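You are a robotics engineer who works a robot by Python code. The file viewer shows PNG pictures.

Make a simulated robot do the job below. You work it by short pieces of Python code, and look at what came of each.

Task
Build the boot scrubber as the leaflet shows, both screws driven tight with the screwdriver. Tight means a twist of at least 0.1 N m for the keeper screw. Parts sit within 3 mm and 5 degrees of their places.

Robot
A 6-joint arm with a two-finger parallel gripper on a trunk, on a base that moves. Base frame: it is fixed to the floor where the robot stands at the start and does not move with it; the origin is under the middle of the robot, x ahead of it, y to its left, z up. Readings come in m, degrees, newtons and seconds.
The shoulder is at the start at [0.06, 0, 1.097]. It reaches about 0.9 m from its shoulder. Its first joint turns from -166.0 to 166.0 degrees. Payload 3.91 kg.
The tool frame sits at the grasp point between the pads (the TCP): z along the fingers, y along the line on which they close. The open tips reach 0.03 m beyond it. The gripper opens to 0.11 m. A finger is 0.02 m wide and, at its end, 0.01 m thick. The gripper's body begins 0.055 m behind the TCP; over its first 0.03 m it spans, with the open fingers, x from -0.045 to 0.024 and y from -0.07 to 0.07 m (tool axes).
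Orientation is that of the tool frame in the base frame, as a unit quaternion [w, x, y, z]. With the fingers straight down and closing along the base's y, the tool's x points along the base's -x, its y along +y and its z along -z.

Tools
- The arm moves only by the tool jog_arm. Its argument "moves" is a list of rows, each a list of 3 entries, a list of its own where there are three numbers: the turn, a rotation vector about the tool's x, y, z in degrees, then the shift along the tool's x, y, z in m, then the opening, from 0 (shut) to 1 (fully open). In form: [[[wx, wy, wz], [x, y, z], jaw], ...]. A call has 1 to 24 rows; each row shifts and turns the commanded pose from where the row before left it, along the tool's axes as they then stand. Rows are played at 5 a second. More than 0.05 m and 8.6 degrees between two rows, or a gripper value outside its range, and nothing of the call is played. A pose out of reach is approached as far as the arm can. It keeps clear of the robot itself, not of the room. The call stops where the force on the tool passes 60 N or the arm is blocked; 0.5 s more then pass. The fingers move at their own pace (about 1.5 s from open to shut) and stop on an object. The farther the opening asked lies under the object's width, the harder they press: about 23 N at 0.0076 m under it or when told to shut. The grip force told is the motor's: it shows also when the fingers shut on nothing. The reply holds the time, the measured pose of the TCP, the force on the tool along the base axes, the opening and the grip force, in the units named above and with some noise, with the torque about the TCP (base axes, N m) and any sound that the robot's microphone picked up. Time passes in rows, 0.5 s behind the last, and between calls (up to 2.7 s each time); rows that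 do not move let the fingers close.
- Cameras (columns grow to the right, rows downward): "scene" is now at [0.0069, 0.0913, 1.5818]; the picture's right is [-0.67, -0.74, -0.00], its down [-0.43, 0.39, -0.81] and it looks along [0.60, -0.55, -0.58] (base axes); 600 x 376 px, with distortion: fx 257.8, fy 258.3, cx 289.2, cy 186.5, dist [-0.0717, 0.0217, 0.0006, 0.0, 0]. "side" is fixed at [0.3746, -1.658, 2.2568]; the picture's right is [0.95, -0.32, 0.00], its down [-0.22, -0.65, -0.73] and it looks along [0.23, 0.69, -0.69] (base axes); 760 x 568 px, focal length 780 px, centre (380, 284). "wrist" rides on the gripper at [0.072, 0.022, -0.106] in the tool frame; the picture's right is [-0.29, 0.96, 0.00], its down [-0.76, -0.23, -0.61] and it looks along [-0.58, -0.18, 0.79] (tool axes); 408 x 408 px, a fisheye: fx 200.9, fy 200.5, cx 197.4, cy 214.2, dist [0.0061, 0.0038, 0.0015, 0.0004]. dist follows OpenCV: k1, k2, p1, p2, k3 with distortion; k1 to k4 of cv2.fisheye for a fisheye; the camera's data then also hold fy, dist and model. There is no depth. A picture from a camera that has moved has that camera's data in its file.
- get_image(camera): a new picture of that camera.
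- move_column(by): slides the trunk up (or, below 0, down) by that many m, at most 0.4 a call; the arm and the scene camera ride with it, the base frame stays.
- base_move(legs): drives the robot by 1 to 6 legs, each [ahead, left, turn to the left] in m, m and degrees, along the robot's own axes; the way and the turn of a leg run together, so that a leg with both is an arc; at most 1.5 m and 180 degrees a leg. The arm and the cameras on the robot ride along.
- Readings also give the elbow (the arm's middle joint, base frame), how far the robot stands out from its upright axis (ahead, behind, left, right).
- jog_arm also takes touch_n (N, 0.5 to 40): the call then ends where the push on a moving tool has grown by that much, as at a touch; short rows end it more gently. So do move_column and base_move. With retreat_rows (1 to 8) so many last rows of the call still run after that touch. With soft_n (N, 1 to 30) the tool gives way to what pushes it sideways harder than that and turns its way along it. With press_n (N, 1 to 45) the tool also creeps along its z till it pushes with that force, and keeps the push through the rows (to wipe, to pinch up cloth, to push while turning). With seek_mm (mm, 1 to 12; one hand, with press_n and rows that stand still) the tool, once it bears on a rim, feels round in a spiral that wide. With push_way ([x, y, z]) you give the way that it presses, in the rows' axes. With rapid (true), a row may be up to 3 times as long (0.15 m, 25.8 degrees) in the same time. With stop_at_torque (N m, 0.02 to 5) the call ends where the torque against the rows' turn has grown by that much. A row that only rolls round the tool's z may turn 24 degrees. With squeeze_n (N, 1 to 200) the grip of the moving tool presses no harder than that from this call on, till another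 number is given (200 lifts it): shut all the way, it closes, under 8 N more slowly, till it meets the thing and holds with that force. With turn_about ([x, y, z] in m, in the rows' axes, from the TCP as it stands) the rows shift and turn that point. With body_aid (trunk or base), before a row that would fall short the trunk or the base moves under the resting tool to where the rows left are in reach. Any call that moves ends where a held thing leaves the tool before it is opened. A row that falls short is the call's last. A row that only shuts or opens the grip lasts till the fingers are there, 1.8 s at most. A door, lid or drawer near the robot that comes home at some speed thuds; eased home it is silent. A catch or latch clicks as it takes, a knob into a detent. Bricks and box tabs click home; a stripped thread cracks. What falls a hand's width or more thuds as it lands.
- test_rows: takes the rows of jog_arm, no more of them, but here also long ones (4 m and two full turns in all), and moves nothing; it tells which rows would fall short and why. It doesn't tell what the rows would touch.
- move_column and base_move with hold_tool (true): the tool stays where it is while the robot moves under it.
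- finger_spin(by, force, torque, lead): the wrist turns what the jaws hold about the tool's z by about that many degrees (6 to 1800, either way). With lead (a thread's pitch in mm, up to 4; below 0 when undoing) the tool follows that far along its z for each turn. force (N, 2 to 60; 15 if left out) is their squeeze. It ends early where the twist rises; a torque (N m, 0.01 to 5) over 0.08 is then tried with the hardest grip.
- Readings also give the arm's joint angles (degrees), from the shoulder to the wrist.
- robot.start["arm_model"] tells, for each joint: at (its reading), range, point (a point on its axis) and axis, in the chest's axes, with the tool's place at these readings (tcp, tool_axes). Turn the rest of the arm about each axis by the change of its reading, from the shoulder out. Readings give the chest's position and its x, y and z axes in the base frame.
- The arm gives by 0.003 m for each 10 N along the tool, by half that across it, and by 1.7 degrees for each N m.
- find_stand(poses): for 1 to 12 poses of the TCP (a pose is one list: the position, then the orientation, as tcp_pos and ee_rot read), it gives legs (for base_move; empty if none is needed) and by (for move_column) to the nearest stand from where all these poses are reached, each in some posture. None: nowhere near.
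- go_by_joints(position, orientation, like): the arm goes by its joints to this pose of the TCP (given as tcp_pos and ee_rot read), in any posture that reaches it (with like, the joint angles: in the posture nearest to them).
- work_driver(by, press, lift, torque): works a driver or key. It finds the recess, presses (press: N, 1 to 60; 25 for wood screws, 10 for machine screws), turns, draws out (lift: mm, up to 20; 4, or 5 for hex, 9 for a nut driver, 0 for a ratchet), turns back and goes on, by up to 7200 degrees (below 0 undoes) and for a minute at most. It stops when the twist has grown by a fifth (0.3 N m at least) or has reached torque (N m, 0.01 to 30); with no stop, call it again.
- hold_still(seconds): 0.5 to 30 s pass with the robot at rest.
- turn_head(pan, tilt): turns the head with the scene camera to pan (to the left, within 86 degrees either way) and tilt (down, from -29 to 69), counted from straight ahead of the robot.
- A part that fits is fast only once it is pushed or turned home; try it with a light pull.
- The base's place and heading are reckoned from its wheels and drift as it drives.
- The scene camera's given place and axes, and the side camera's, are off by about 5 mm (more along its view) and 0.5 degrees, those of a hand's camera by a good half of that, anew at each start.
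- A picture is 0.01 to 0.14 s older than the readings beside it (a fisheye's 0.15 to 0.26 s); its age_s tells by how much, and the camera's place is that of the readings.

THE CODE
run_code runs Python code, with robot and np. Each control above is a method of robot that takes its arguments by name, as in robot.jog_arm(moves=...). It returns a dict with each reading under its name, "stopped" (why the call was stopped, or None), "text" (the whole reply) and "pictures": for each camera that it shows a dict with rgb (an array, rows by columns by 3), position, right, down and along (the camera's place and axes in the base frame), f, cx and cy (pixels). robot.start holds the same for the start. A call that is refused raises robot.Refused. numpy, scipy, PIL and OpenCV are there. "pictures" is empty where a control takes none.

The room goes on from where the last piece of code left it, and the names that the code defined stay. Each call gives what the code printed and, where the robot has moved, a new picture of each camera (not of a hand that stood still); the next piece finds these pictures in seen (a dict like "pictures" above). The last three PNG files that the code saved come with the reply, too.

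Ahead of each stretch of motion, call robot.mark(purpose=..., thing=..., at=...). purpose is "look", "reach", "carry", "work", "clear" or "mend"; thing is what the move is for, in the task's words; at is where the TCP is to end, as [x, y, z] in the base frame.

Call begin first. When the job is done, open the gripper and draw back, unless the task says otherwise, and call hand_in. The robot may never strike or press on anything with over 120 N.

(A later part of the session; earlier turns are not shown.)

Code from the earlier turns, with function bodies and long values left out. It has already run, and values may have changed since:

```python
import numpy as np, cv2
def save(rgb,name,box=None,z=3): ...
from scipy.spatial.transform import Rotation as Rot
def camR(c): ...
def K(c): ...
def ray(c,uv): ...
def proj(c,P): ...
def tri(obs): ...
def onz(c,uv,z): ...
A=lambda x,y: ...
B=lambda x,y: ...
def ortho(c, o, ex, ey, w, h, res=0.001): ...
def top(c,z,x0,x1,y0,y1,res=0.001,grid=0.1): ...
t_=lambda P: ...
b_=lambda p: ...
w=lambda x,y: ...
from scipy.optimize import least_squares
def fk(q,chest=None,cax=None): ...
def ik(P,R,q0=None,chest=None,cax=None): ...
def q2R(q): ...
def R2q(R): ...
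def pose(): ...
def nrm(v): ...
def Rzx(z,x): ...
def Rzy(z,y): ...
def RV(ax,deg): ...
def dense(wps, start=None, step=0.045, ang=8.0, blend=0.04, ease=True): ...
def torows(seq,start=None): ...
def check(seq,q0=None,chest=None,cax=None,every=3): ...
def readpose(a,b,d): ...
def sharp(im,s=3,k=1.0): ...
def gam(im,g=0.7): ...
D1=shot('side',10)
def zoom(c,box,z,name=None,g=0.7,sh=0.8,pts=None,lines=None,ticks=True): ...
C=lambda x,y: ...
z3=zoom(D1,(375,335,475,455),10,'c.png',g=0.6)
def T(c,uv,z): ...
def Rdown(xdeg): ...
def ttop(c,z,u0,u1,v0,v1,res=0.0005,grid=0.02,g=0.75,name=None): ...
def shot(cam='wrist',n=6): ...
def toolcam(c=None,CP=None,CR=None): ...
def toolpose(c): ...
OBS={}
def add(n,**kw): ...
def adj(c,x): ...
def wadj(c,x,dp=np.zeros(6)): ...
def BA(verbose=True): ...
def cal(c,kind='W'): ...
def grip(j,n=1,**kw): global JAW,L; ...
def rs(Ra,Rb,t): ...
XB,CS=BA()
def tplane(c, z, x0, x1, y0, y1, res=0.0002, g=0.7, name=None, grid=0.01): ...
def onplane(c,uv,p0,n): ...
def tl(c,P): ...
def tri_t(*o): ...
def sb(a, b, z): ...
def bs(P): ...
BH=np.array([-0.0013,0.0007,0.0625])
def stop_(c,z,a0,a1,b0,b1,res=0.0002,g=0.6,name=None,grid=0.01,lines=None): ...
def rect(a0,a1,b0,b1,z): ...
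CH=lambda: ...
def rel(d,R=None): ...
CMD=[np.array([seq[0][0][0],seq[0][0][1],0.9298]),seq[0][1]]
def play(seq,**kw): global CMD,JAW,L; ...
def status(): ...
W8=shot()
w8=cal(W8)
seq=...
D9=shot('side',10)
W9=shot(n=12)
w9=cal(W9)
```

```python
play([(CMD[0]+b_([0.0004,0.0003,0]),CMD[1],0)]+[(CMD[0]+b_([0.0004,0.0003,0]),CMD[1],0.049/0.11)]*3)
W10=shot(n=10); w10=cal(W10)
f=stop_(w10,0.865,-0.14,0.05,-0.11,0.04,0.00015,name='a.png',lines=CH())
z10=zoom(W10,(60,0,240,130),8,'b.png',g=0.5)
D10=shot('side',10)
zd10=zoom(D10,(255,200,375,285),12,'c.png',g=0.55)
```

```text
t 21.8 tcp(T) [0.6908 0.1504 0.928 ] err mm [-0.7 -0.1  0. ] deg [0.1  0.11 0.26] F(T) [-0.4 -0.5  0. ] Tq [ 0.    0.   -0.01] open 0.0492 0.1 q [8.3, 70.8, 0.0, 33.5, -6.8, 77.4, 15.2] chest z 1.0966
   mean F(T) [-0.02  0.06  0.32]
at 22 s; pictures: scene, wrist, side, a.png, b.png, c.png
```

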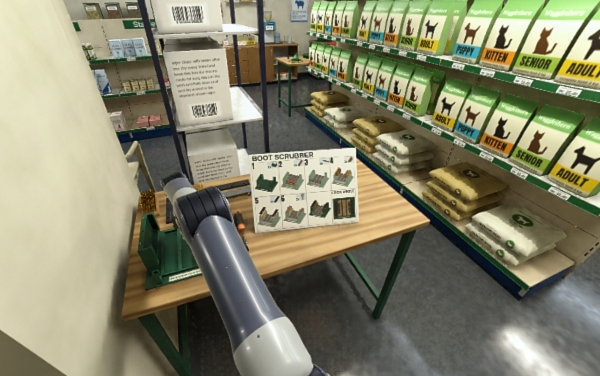

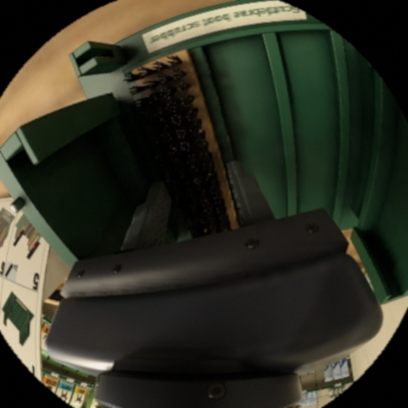

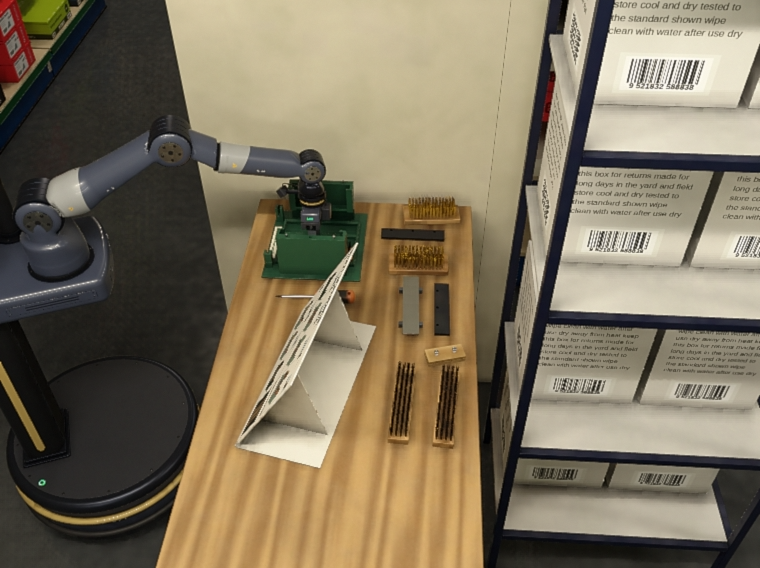

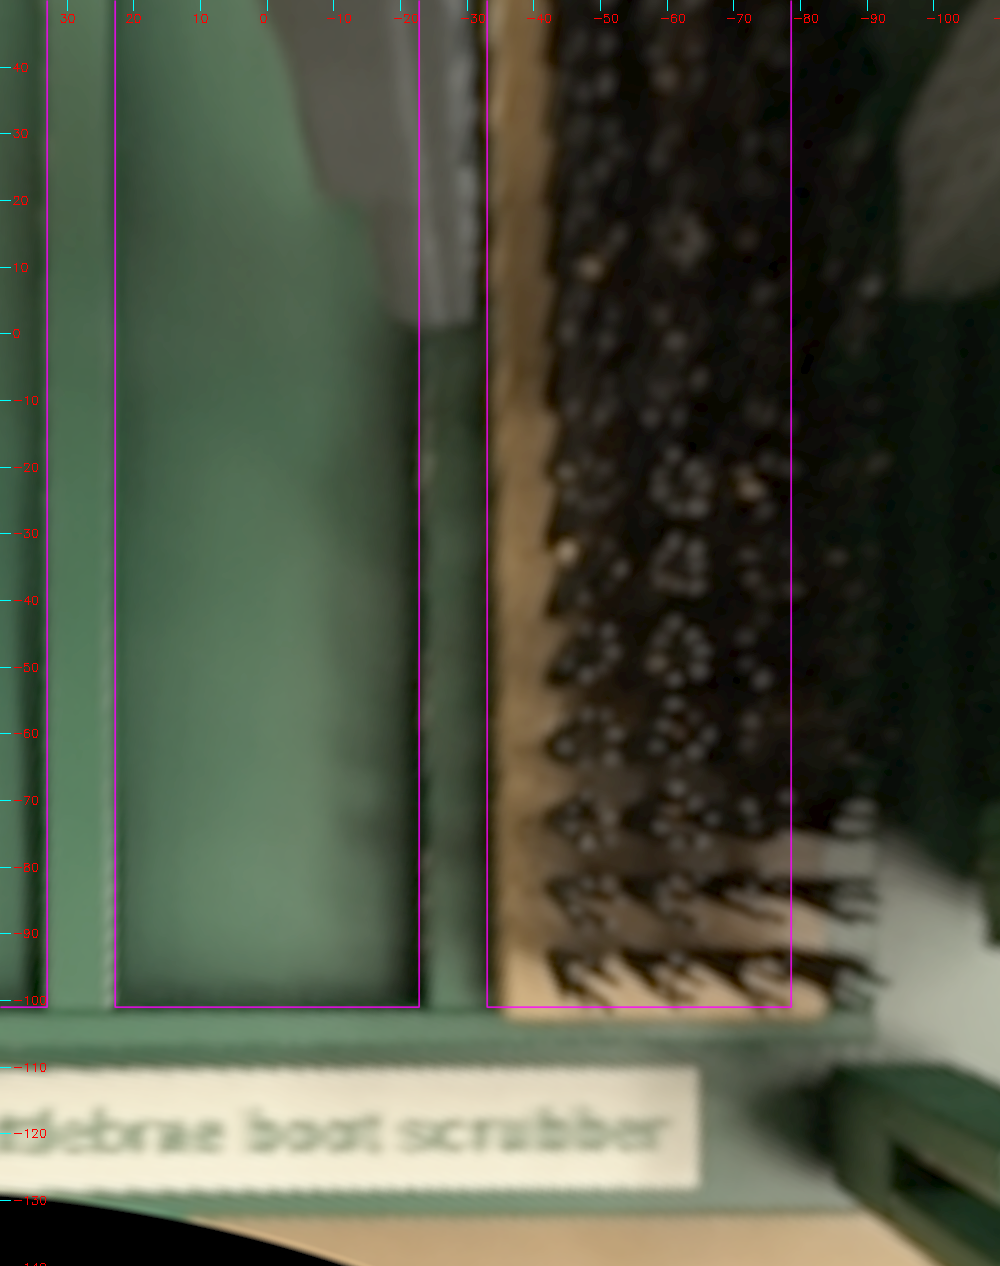

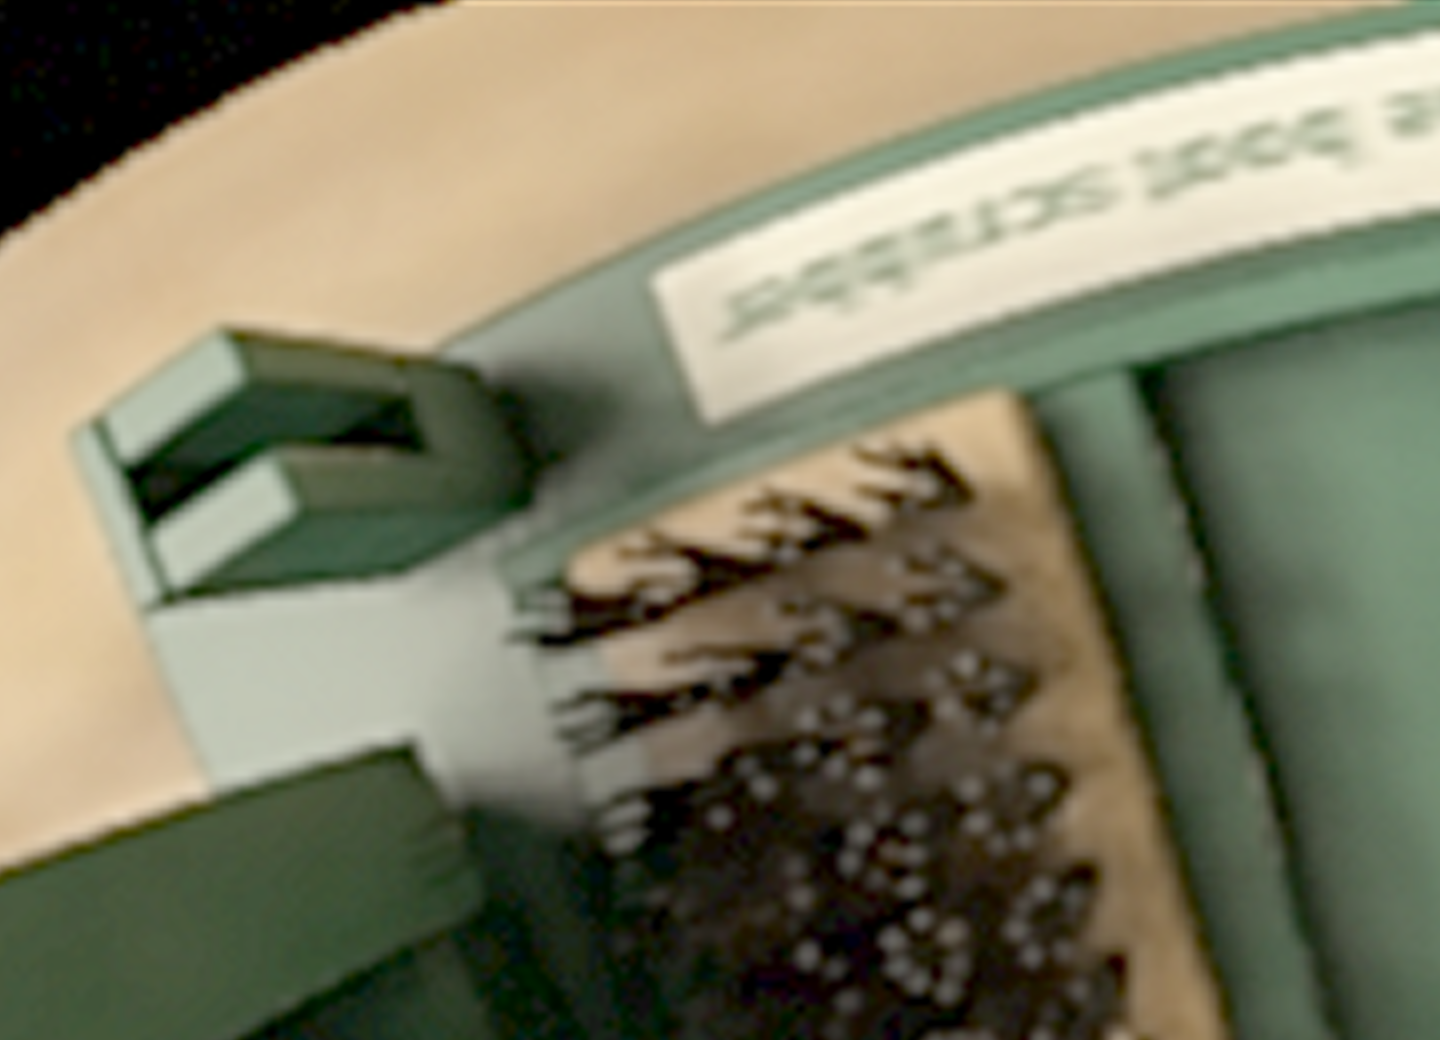

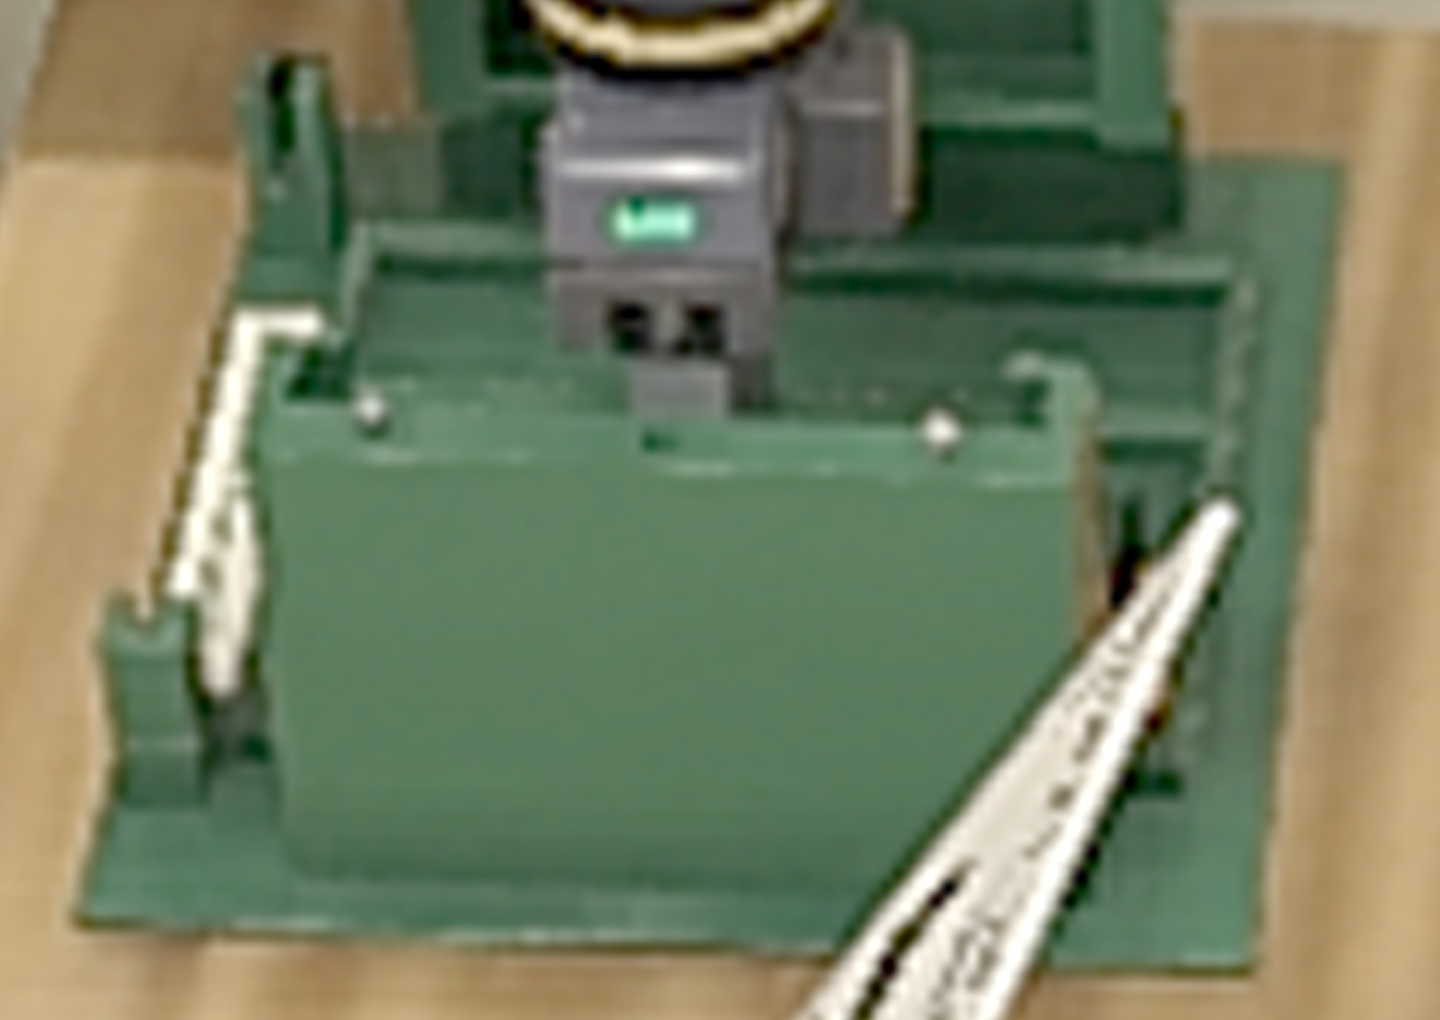

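```python
d10=cal(D10,'D'); d1=cal(D1,'D')
for n,uv,z in [('b1 top f',(125,1030),.869),('b1 top b',(333,1045),.869),('b1 tuft f',(240,262),.899),('b1 tuft b',(380,280),.899),('b2 top f',(575,1065),.869),('b2 top b',(783,1083),.869),('b2 tuft f',(683,297),.899),('b2 tuft b',(822,310),.899),('scr1',(610,170),.878),('scr2',(790,142),.878)]:
    print(n,T(d1,z3(*uv),z))
LT0=b_([0.8285,-0.083,1.1163]); LT1=onz(d1,B(328,900),1.1163); print(t_(LT1))
def segdist(a,b,c,d):
    t=np.linspace(0,1,40)[:,None]; p=a+(b-a)*t; q=c+(d-c)*t
    return np.linalg.norm(p[:,None]-q[None],axis=2).min()
def clear_leaf(pts,P): return min(segdist(pts[3],pts[5],LT0,LT1),segdist(pts[1],pts[3],LT0,LT1),segdist(pts[5],P,LT0,LT1))
for bu,bv in [(0.36,-0.13),(0.38,-0.13),(0.38,-0.08),(0.40,-0.1)]:
    ch=b_([bu,bv,1.147]); print('base',bu,bv)
    for p,xd in [((0.943,-0.336,0.915),90),((1.043,-0.34,0.915),90),((1.043,-0.34,0.98),90),((0.693,0.25,0.93),180),((0.95,-0.02,0.895),90)]:
        q,e=ik(b_(p),Rdown(xd),[30,40,0,70,0,70,40],ch,np.eye(3)); P,_,pts=fk(q,ch,np.eye(3)); print('  ',p,q.round(0),round(e,1),'leaf clearance',round(clear_leaf(pts,P),3))
```

```text
b1 top f [ 0.9148 -0.4322  0.869 ]
b1 top b [ 0.9592 -0.4336  0.869 ]
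b1 tuft f [ 0.9313 -0.2427  0.899 ]
b1 tuft b [ 0.9632 -0.2463  0.899 ]
b2 top f [ 1.0106 -0.4359  0.869 ]
b2 top b [ 1.0546 -0.438   0.869 ]
b2 tuft f [ 1.0319 -0.2477  0.899 ]
b2 tuft b [ 1.0633 -0.2498  0.899 ]
scr1 [ 1.016  -0.1921  0.878 ]
scr2 [ 1.058  -0.1811  0.878 ]
[ 0.7391 -0.4957  1.1163]
base 0.36 -0.13
   (0.943, -0.336, 0.915) [45. 64.  0. 60.  0. 56. 67.] 0.0 leaf clearance 0.109
   (1.043, -0.34, 0.915) [42. 80.  0. 25.  0. 74. 70.] 0.0 leaf clearance 0.097
   (1.043, -0.34, 0.98) [42. 75.  0. 25.  0. 80. 70.] 0.0 leaf clearance 0.135
   (0.693, 0.25, 0.93) [-30.  49.   0.  90.   0.  41.  52.] 0.0 leaf clearance 0.349
   (0.95, -0.02, 0.895) [13. 62.  0. 69.  0. 49. 99.] 0.0 leaf clearance 0.093
base 0.38 -0.13
   (0.943, -0.336, 0.915) [46. 62.  0. 65.  0. 53. 66.] 0.0 leaf clearance 0.115
   (1.043, -0.34, 0.915) [43. 76.  0. 34.  0. 70. 69.] 0.0 leaf clearance 0.118
   (1.043, -0.34, 0.98) [43. 70.  0. 34.  0. 76. 69.] 0.0 leaf clearance 0.154
   (0.693, 0.25, 0.93) [-32.  48.   0.  93.   0.  39.  54.] 0.0 leaf clearance 0.348
   (0.95, -0.02, 0.895) [ 12.  60.   0.  74.   0.  46. 100.] 0.0 leaf clearance 0.097
base 0.38 -0.08
   (0.943, -0.336, 0.915) [51. 65.  0. 59.  0. 56. 61.] 0.0 leaf clearance 0.109
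   (1.043, -0.34, 0.915) [47. 80.  0. 25.  0. 75. 65.] 0.0 leaf clearance 0.098
   (1.043, -0.34, 0.98) [47. 75.  0. 25.  0. 80. 65.] 0.0 leaf clearance 0.135
   (0.693, 0.25, 0.93) [-28.  44.   0. 101.   0.  35.  50.] 0.0 leaf clearance 0.354
   (0.95, -0.02, 0.895) [18. 60.  0. 75.  0. 45. 94.] 0.0 leaf clearance 0.101
base 0.4 -0.1
   (0.943, -0.336, 0.915) [50. 61.  0. 67.  0. 52. 62.] 0.0 leaf clearance 0.118
   (1.043, -0.34, 0.915) [46. 75.  0. 37.  0. 68. 66.] 0.0 leaf clearance 0.125
   (1.043, -0.34, 0.98) [46. 69.  0. 37.  0. 74. 66.] 0.0 leaf clearance 0.161
   (0.693, 0.25, 0.93) [-32.  45.   0. 100.   0.  35.  54.] 0.0 leaf clearance 0.351
   (0.95, -0.02, 0.895) [15. 58.  0. 80.  0. 43. 97.] 0.0 leaf clearance 0.104
at 22 s; pictures: none, as the robot has not moved
```

```python
R0=CMD[1]; P0=CMD[0]
Pe=b_([0.62,0.12,1.10])
seq=dense([(P0-R0[:,2]*0.10,R0,0.049/0.11,0.03),(Pe,Rdown(135),0.58)])
robot.mark(purpose="clear",thing="floor brush",at=Pe.tolist())
play(seq)
W11=shot()
def sync():
    global CMD
    CMD=list(pose())
robot.mark(purpose="reach",thing="floor brush",at=b_([1.0,0.0,1.15]).tolist())
L=robot.move_column(by=0.05); sync(); status(); print(L['trunk travel left (down, up)'],L['stands out'])
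w11=cal(W11)
f=stop_(w11,0.875,-0.14,0.13,-0.13,0.13,0.0002,name='a.png',lines=CH())
```

```text
t 24.5 tcp(T) [0.6197 0.1215 1.1008] err mm [-0.3  1.5  0.8] deg [-0.14 -0.09  0.21] F(T) [0.5 0.1 0.4] Tq [ 0.    0.   -0.02] open 0.064 0.1 q [11.9, 45.7, 0.0, 50.5, -0.1, 83.8, 54.8] chest z 1.0966
t 25.7 tcp(T) [0.6189 0.1202 1.1499] err mm [0. 0. 0.] deg [0. 0. 0.] F(T) [-0.3 -0.   0.5] Tq [ 0.02 -0.03  0.  ] open 0.064 0.1 q [11.9, 45.7, 0.0, 50.7, -0.1, 83.6, 54.7] chest z 1.1473
[-0.587, 0.003] [0.68, 0.296, 0.296, 0.296]
at 26 s; pictures: scene, wrist, side, a.png
```

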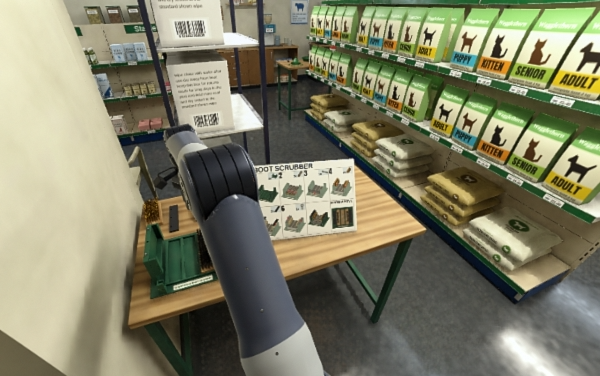

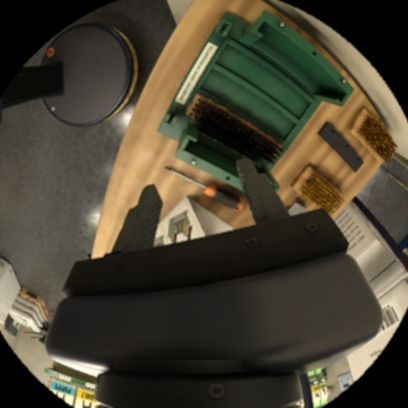

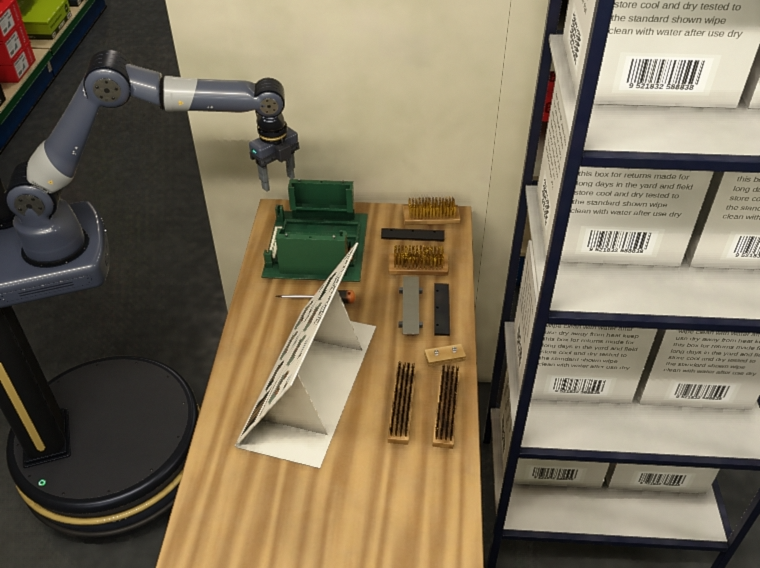

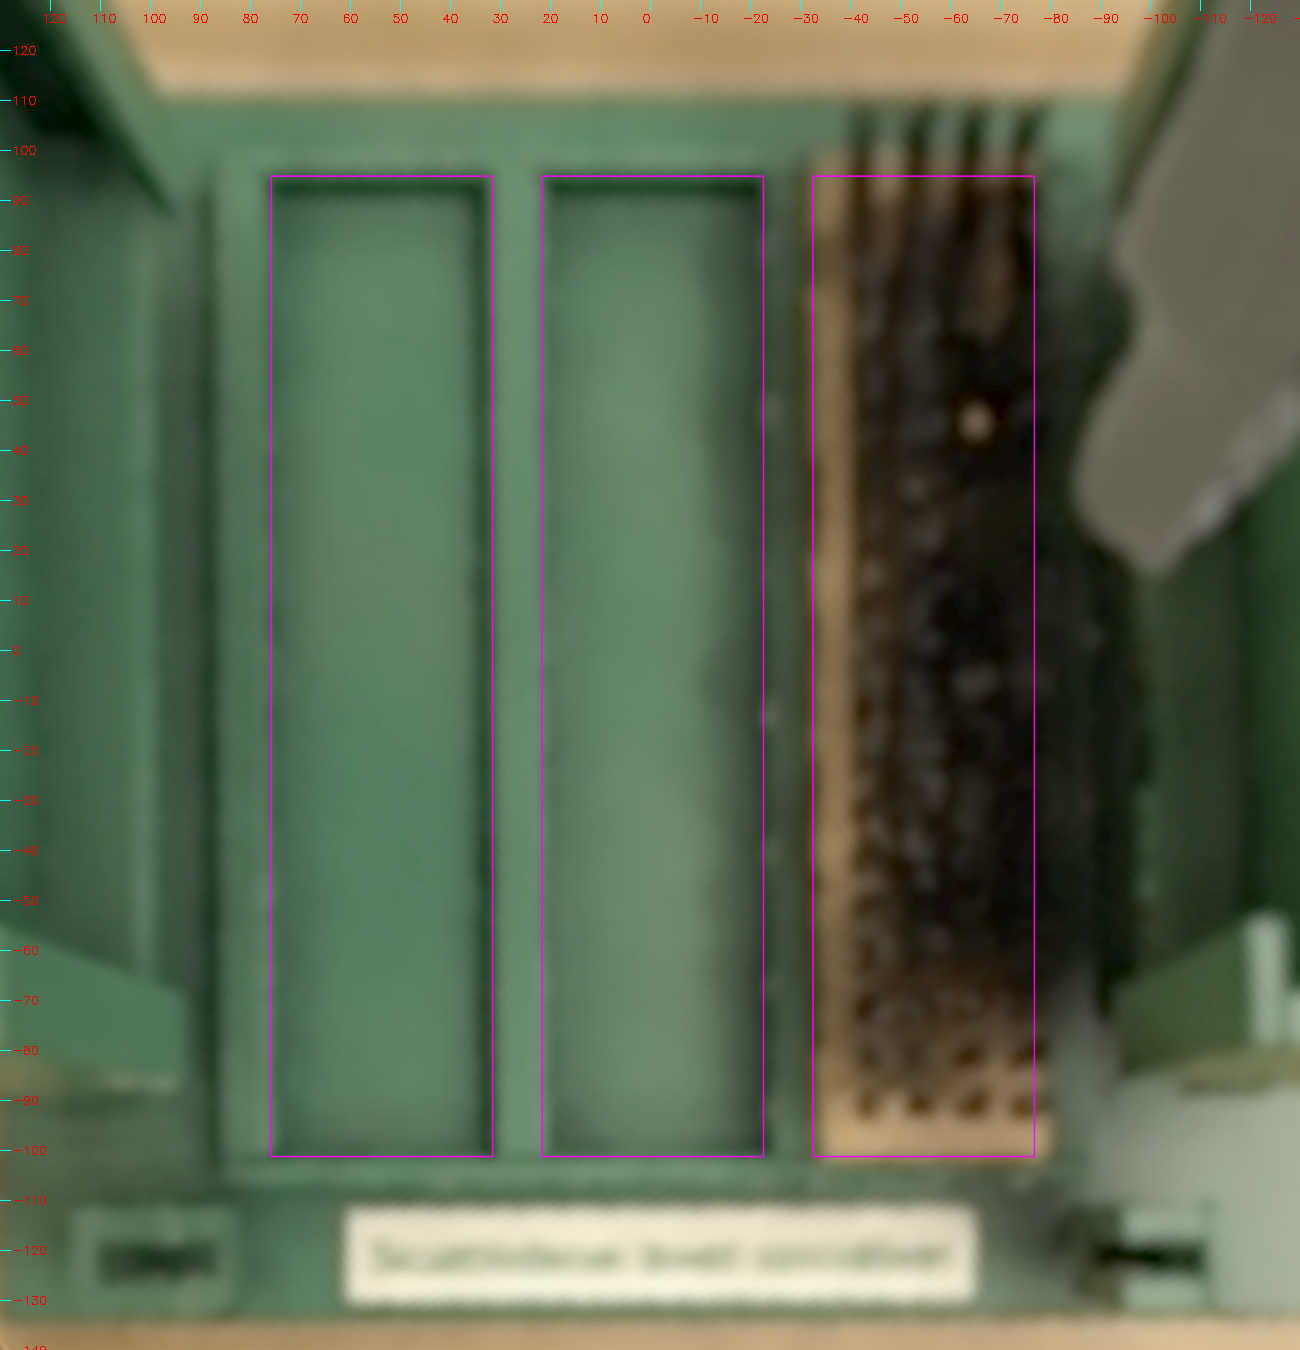

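```python
def drive(u,v,turn=0,**kw):
    global L
    x,y,h=L['robot x, y, heading']; d=b_([u,v,0])[:2]-[x,y]; h=np.radians(h)
    leg=[float(d[0]*np.cos(h)+d[1]*np.sin(h)),float(-d[0]*np.sin(h)+d[1]*np.cos(h)),turn]
    L=robot.base_move(legs=[leg],**kw); sync(); status(); print('base',t_([*L['robot x, y, heading'][:2],0]),L['robot x, y, heading'][2],'chest',t_(L['chest position']))
drive(0.38,-0.12)
W12=shot(); w12=cal(W12)
z12=zoom(W12,(0,0,408,300),3.5,'a.png',g=0.7)
```

```text
t 28.4 tcp(T) [0.993  0.0099 1.1507] err mm [0. 0. 0.] deg [0. 0. 0.] F(T) [-0.3 -0.  -0.4] Tq [-0.02  0.01 -0.01] open 0.064 0.1 q [11.9, 45.7, 0.0, 50.6, -0.1, 83.7, 54.7] chest z 1.1464
base [ 0.375  -0.1115  0.    ] 0.3 chest [ 0.3751 -0.1098  1.1464]
at 28 s; pictures: scene, wrist, side, a.png
```

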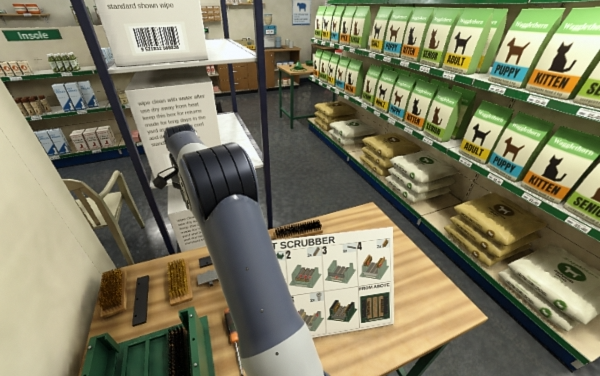

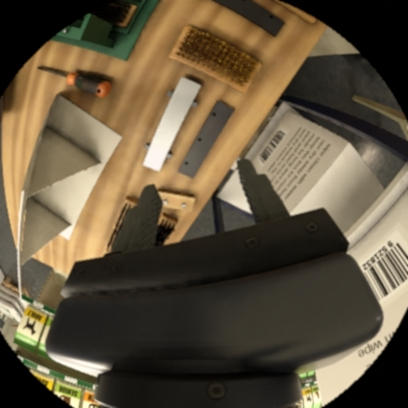

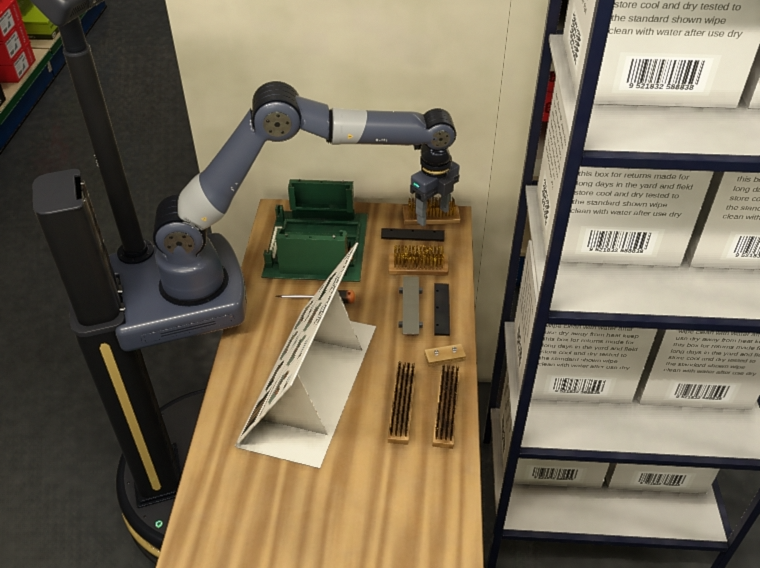

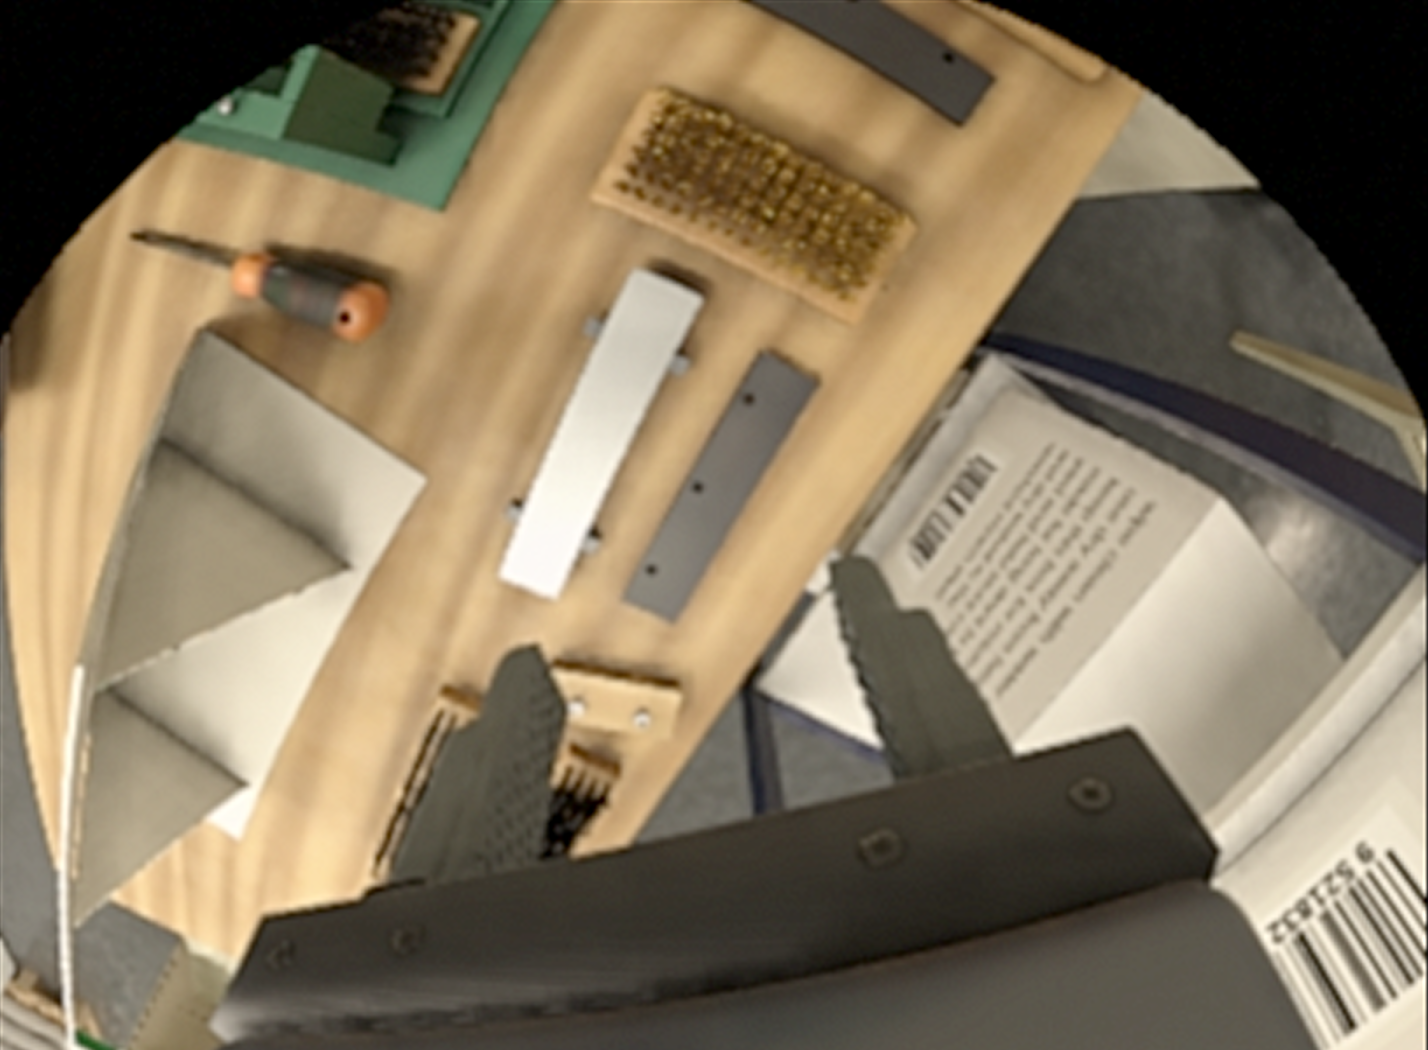

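```python
PTS={n:XB[18+3*i:21+3*i].copy() for i,n in enumerate([n for n in OBS if len(OBS[n])>1])}
DR=np.eye(3); DT=np.zeros(3)
def pose(): return DR@np.array(L['tcp_pos'])+DT, DR@q2R(L['ee_rot'])
def odo(P): return (DR.T@(np.array(P)-DT)).tolist()
def toworld(c):
    c=dict(c); c['position']=DR@c['position']+DT
    for k in('right','down','along'): c[k]=DR@c[k]
    return c
_shot=shot
def look(n=6): return cal(toworld(_shot('wrist',n)))
def side(n=6): return cal(_shot('side',n),'D')
def moved(c,R,t):
    c=dict(c); c['position']=R@c['position']+t
    for k in('right','down','along'): c[k]=R@c[k]
    if 'P' in c: c['P']=R@c['P']+t; c['R']=R@c['R']
    return c
def chestpose(): return DR@np.array(L['chest position'])+DT, DR@np.array(L['chest axes']).T
_fk=fk
def fk(q,chest=None,cax=None):
    if chest is None: chest,cax=chestpose()
    return _fk(q,chest,cax)
def fitdrift(c,obs,apply=True,sz=0.001,st=0.002):
    global DR,DT,CMD
    o=c['P']
    def RT(x): R=Rot.from_rotvec([x[4],x[5],x[3]]).as_matrix(); return R,o+x[:3]-R@o
    def f(x):
        cc=moved(c,*RT(x)); return np.r_[np.concatenate([proj(cc,p)-uv for p,uv in obs])/0.4,x[2]/sz,x[4:6]/st]
    r=least_squares(f,np.zeros(6),loss='soft_l1',x_scale=1e-3); x=r.x
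    print('shift mm',t_(x[:3]*1e3).round(1),'yaw',np.degrees(x[3]).round(2),'tilt',np.degrees(x[4:]).round(2),'res px',(r.fun[:-3]*.4).round(1))
    cc=moved(c,*RT(x))
    if apply:
        y=x.copy(); y[2]=0; y[4:]=0; R,t=RT(y); DR=R@DR; DT=R@DT+t; CMD=[R@CMD[0]+t,R@CMD[1]]
    return cc
def drive(u,v,turn=0,**kw):
    global L
    x,y,h=L['robot x, y, heading']; d=np.array(odo(b_([u,v,0])))[:2]-[x,y]; h=np.radians(h)
    leg=[float(d[0]*np.cos(h)+d[1]*np.sin(h)),float(-d[0]*np.sin(h)+d[1]*np.cos(h)),turn]
    L=robot.base_move(legs=[leg],**kw); sync(); status(); print('heading',L['robot x, y, heading'][2],'chest',t_(chestpose()[0]))
w12=fitdrift(w12,[(PTS['sd tip'],z12(130,236)),(PTS['plate BR'],z12(443,210)),(PTS['leaf back'],z12(425,483)),(PTS['kB h1'],z12(749,399)),(PTS['kB h3'],z12(651,569)),(PTS['Rpin b'],z12(224,105)),(PTS['leaf BL'],z12(203,329))])
f=ttop(w12,0.860,0.84,1.12,-0.28,0.36,0.00045,name='a.png')
zz=zoom(w12,(80,0,180,100),12,'b.png',g=0.6)
```

```text
shift mm [ 1.  -1.4  1.5] yaw -0.62 tilt [0.03 0.04] res px [-0.7  0.1 -0.4  0.4  1.4 -2.  -0.   0.2  0.3  0.6 -0.1 -0.1 -0.1 -0.7]
at 28 s; pictures: a.png, b.png
```

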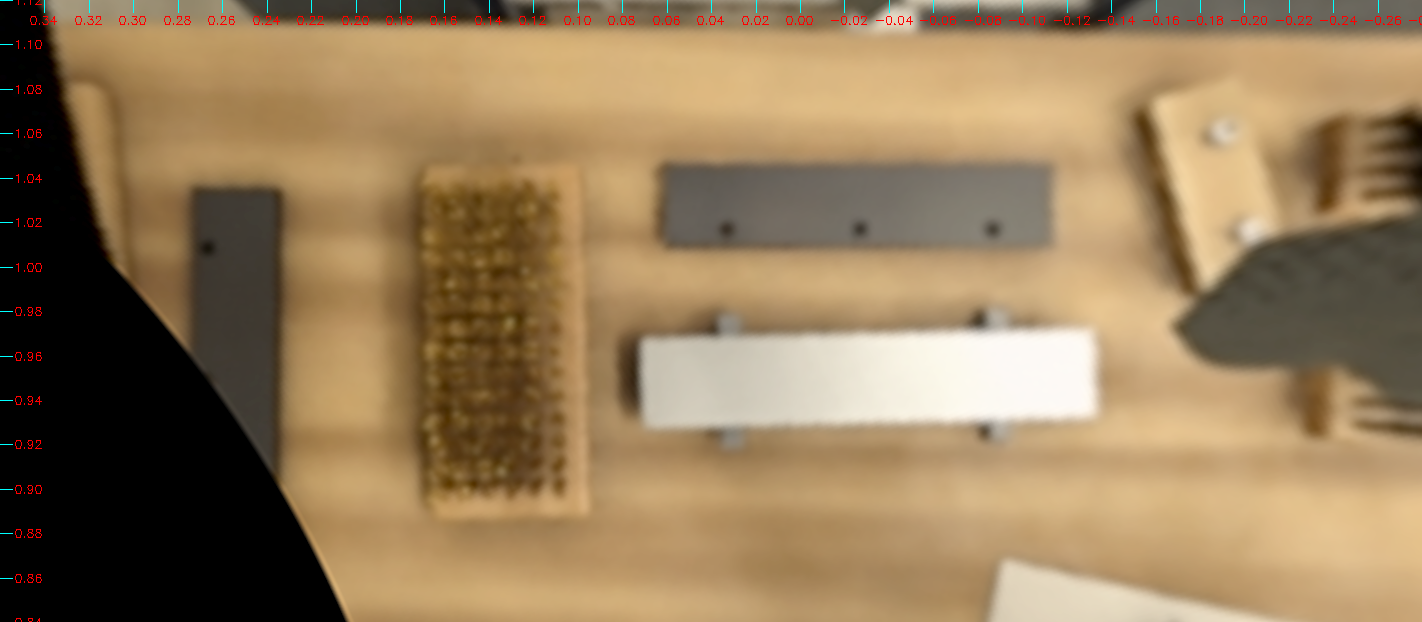

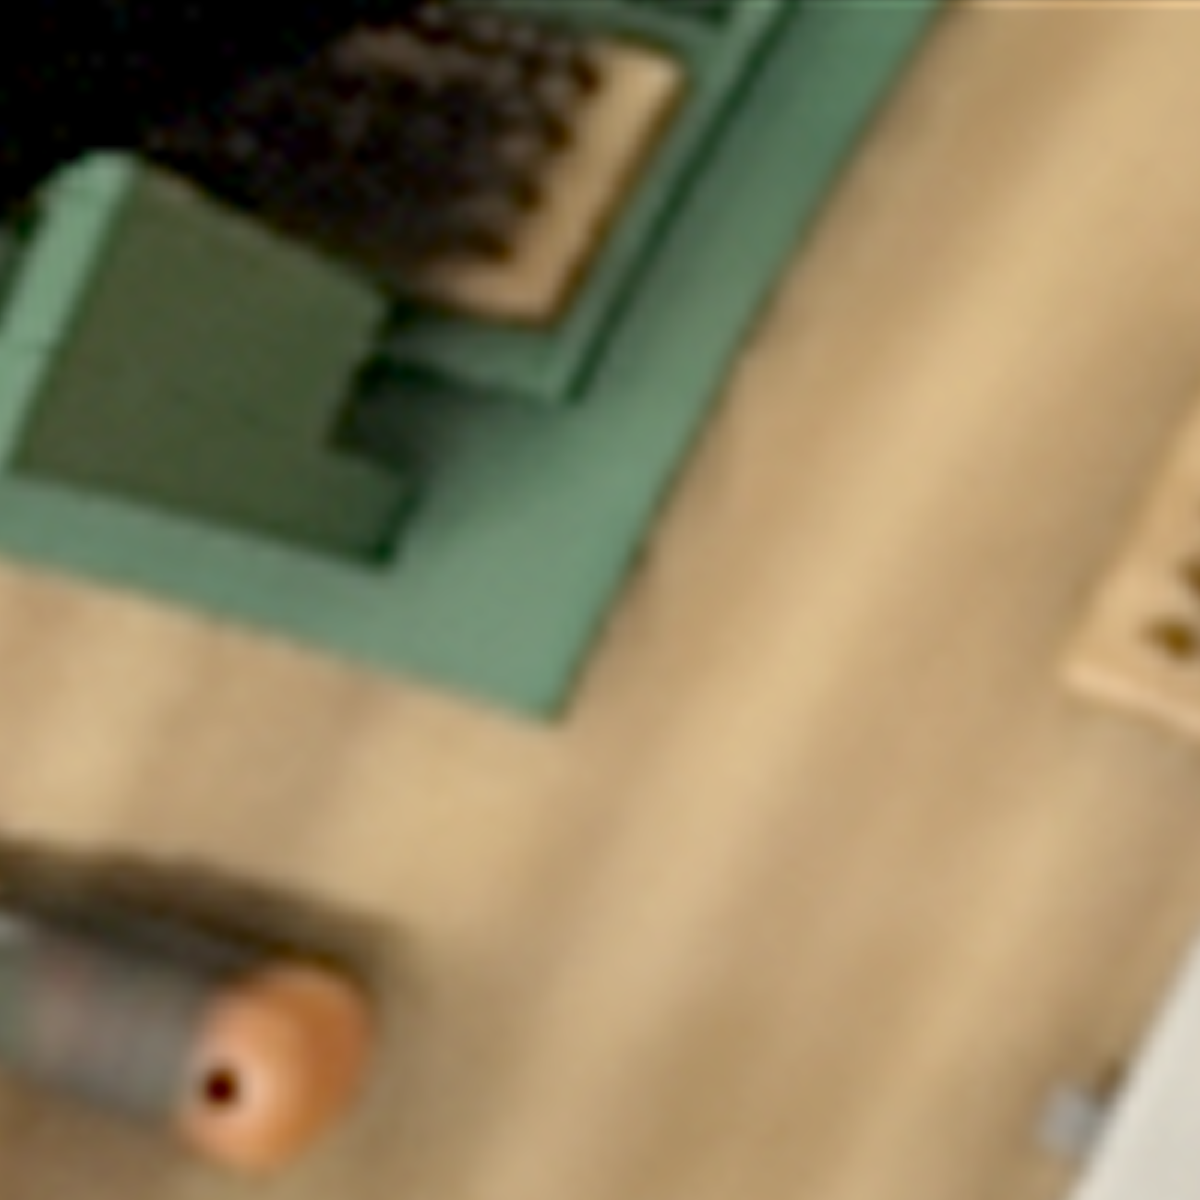

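```python
def check(seq,q0=None,every=3,leaf=True):
    q=q0
    for i,(p,r,j) in enumerate(seq):
        q,e=ik(p,r,q)
        if i%every==0 or i==len(seq)-1 or e>2:
            P,_,pts=fk(q); print(i,'tcp',t_(p).round(3),'q',q.round(0),'e',round(e,1),'elbow',t_(pts[3]).round(3),'wrist',t_(pts[5]).round(3),'leaf',round(clear_leaf(pts,P),3))
    return q
def mark(p,t,P): robot.mark(purpose=p,thing=t,at=odo(P))
Rg=Rdown(87)
seq=dense([(b_([0.955,-0.30,1.02]),Rg,0.56,0.05),(b_([0.9425,-0.333,0.96]),Rg,0.56)])
check(seq)
mark("reach","floor brush",b_([0.9425,-0.333,0.915]))
play(seq)
w13=look()
f=ttop(w13,0.869,0.89,1.09,-0.44,-0.15,0.00022,name='a.png',grid=0.01)
```

```text
0 tcp [ 0.991 -0.014  1.141] q [14. 45.  0. 53. -0. 82. 56.] e 0.0 elbow [ 0.665 -0.053  1.425] wrist [ 0.991 -0.014  1.346] leaf 0.178
3 tcp [ 0.976 -0.137  1.089] q [27. 45.  0. 63. -0. 72. 62.] e 0.0 elbow [ 0.666 -0.106  1.425] wrist [ 0.976 -0.137  1.294] leaf 0.155
6 tcp [ 0.96  -0.261  1.037] q [40. 50.  0. 63.  0. 67. 68.] e 0.0 elbow [ 0.679 -0.166  1.402] wrist [ 0.96  -0.261  1.242] leaf 0.166
9 tcp [ 0.942 -0.333  0.96 ] q [47. 59.  0. 62.  0. 60. 67.] e 0.0 elbow [ 0.696 -0.212  1.361] wrist [ 0.943 -0.333  1.165] leaf 0.137
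t 31.5 tcp(T) [ 0.9421 -0.3321  0.9605] err mm [-0.4  0.9  0.5] deg [0.23 0.12 0.1 ] F(T) [-0.1  0.6  1.3] Tq [-0.01 -0.    0.  ] open 0.0616 0.0 q [47.2, 58.5, 0.0, 62.0, 0.2, 59.7, 66.9] chest z 1.1469
at 32 s; pictures: scene, wrist, side, a.png
```

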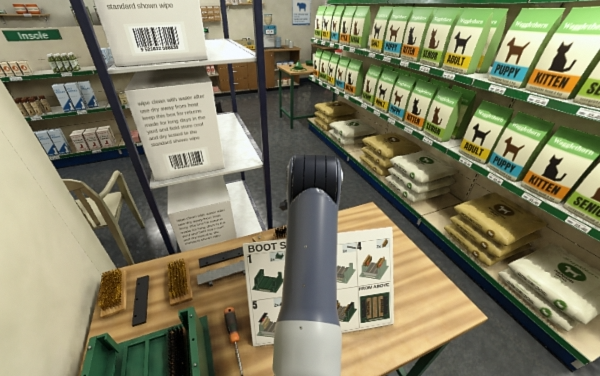

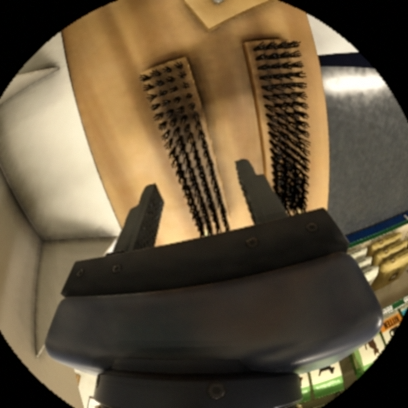

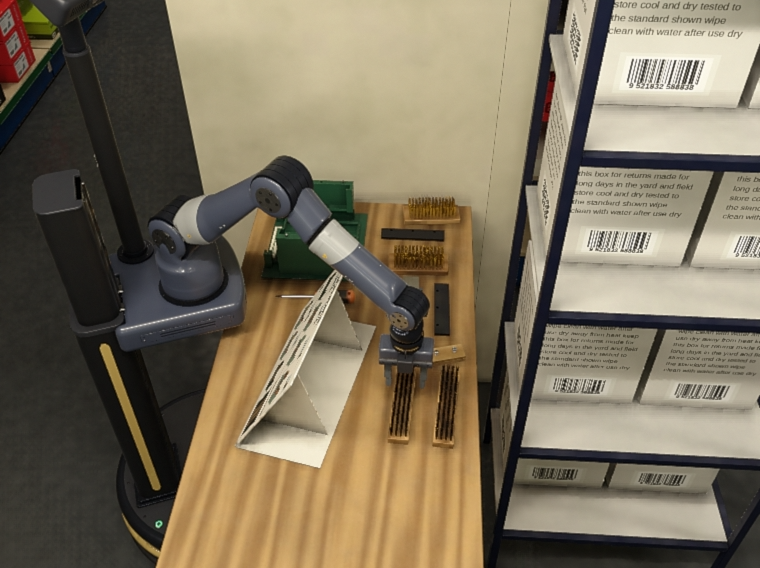

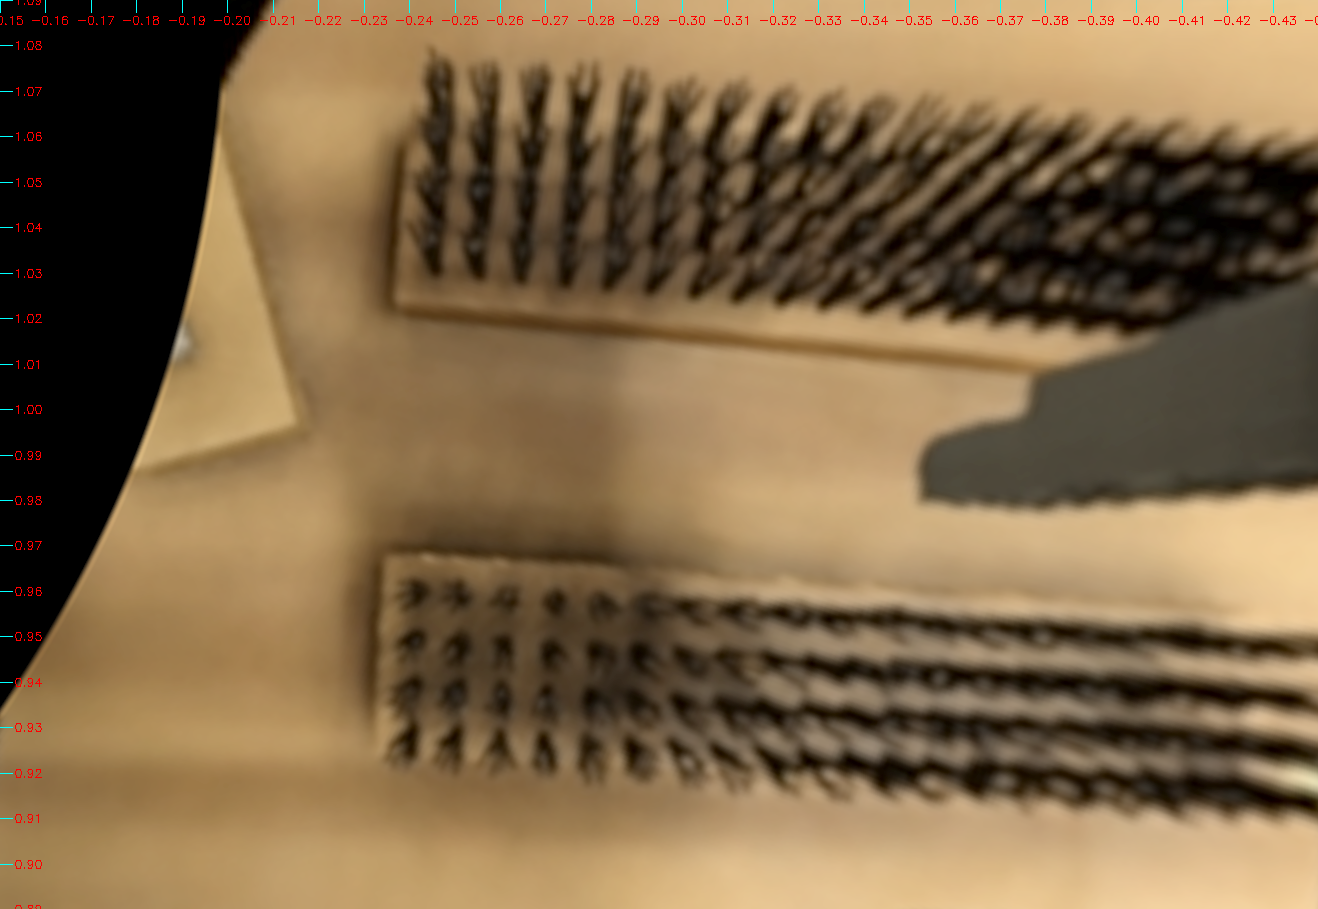

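```python
Rg=Rdown(86.4); Pg=b_([0.9402,-0.3335,0.915])
play(dense([(Pg,Rg,0.52)],step=0.025)+[(Pg,Rg,0.0)]*3)
if L['gripper_force']<15: grip(0.0)
w14=look(); print(t_(w14['P']))
```

```text
t 33.6 tcp(T) [ 0.938  -0.331   0.9148] err mm [-2.2  2.5 -0.2] deg [0.32 0.05 0.28] F(T) [ 0.1 -0.3  2.4] Tq [ 0.2  -0.04  0.11] open 0.0385 23.0 q [47.3, 62.8, 0.0, 62.8, 0.2, 54.6, 67.3] chest z 1.147
   mean F(T) [ 0.18 -0.01  2.1 ]
[ 0.9388 -0.3334  0.9143]
at 34 s; pictures: scene, wrist, side
```

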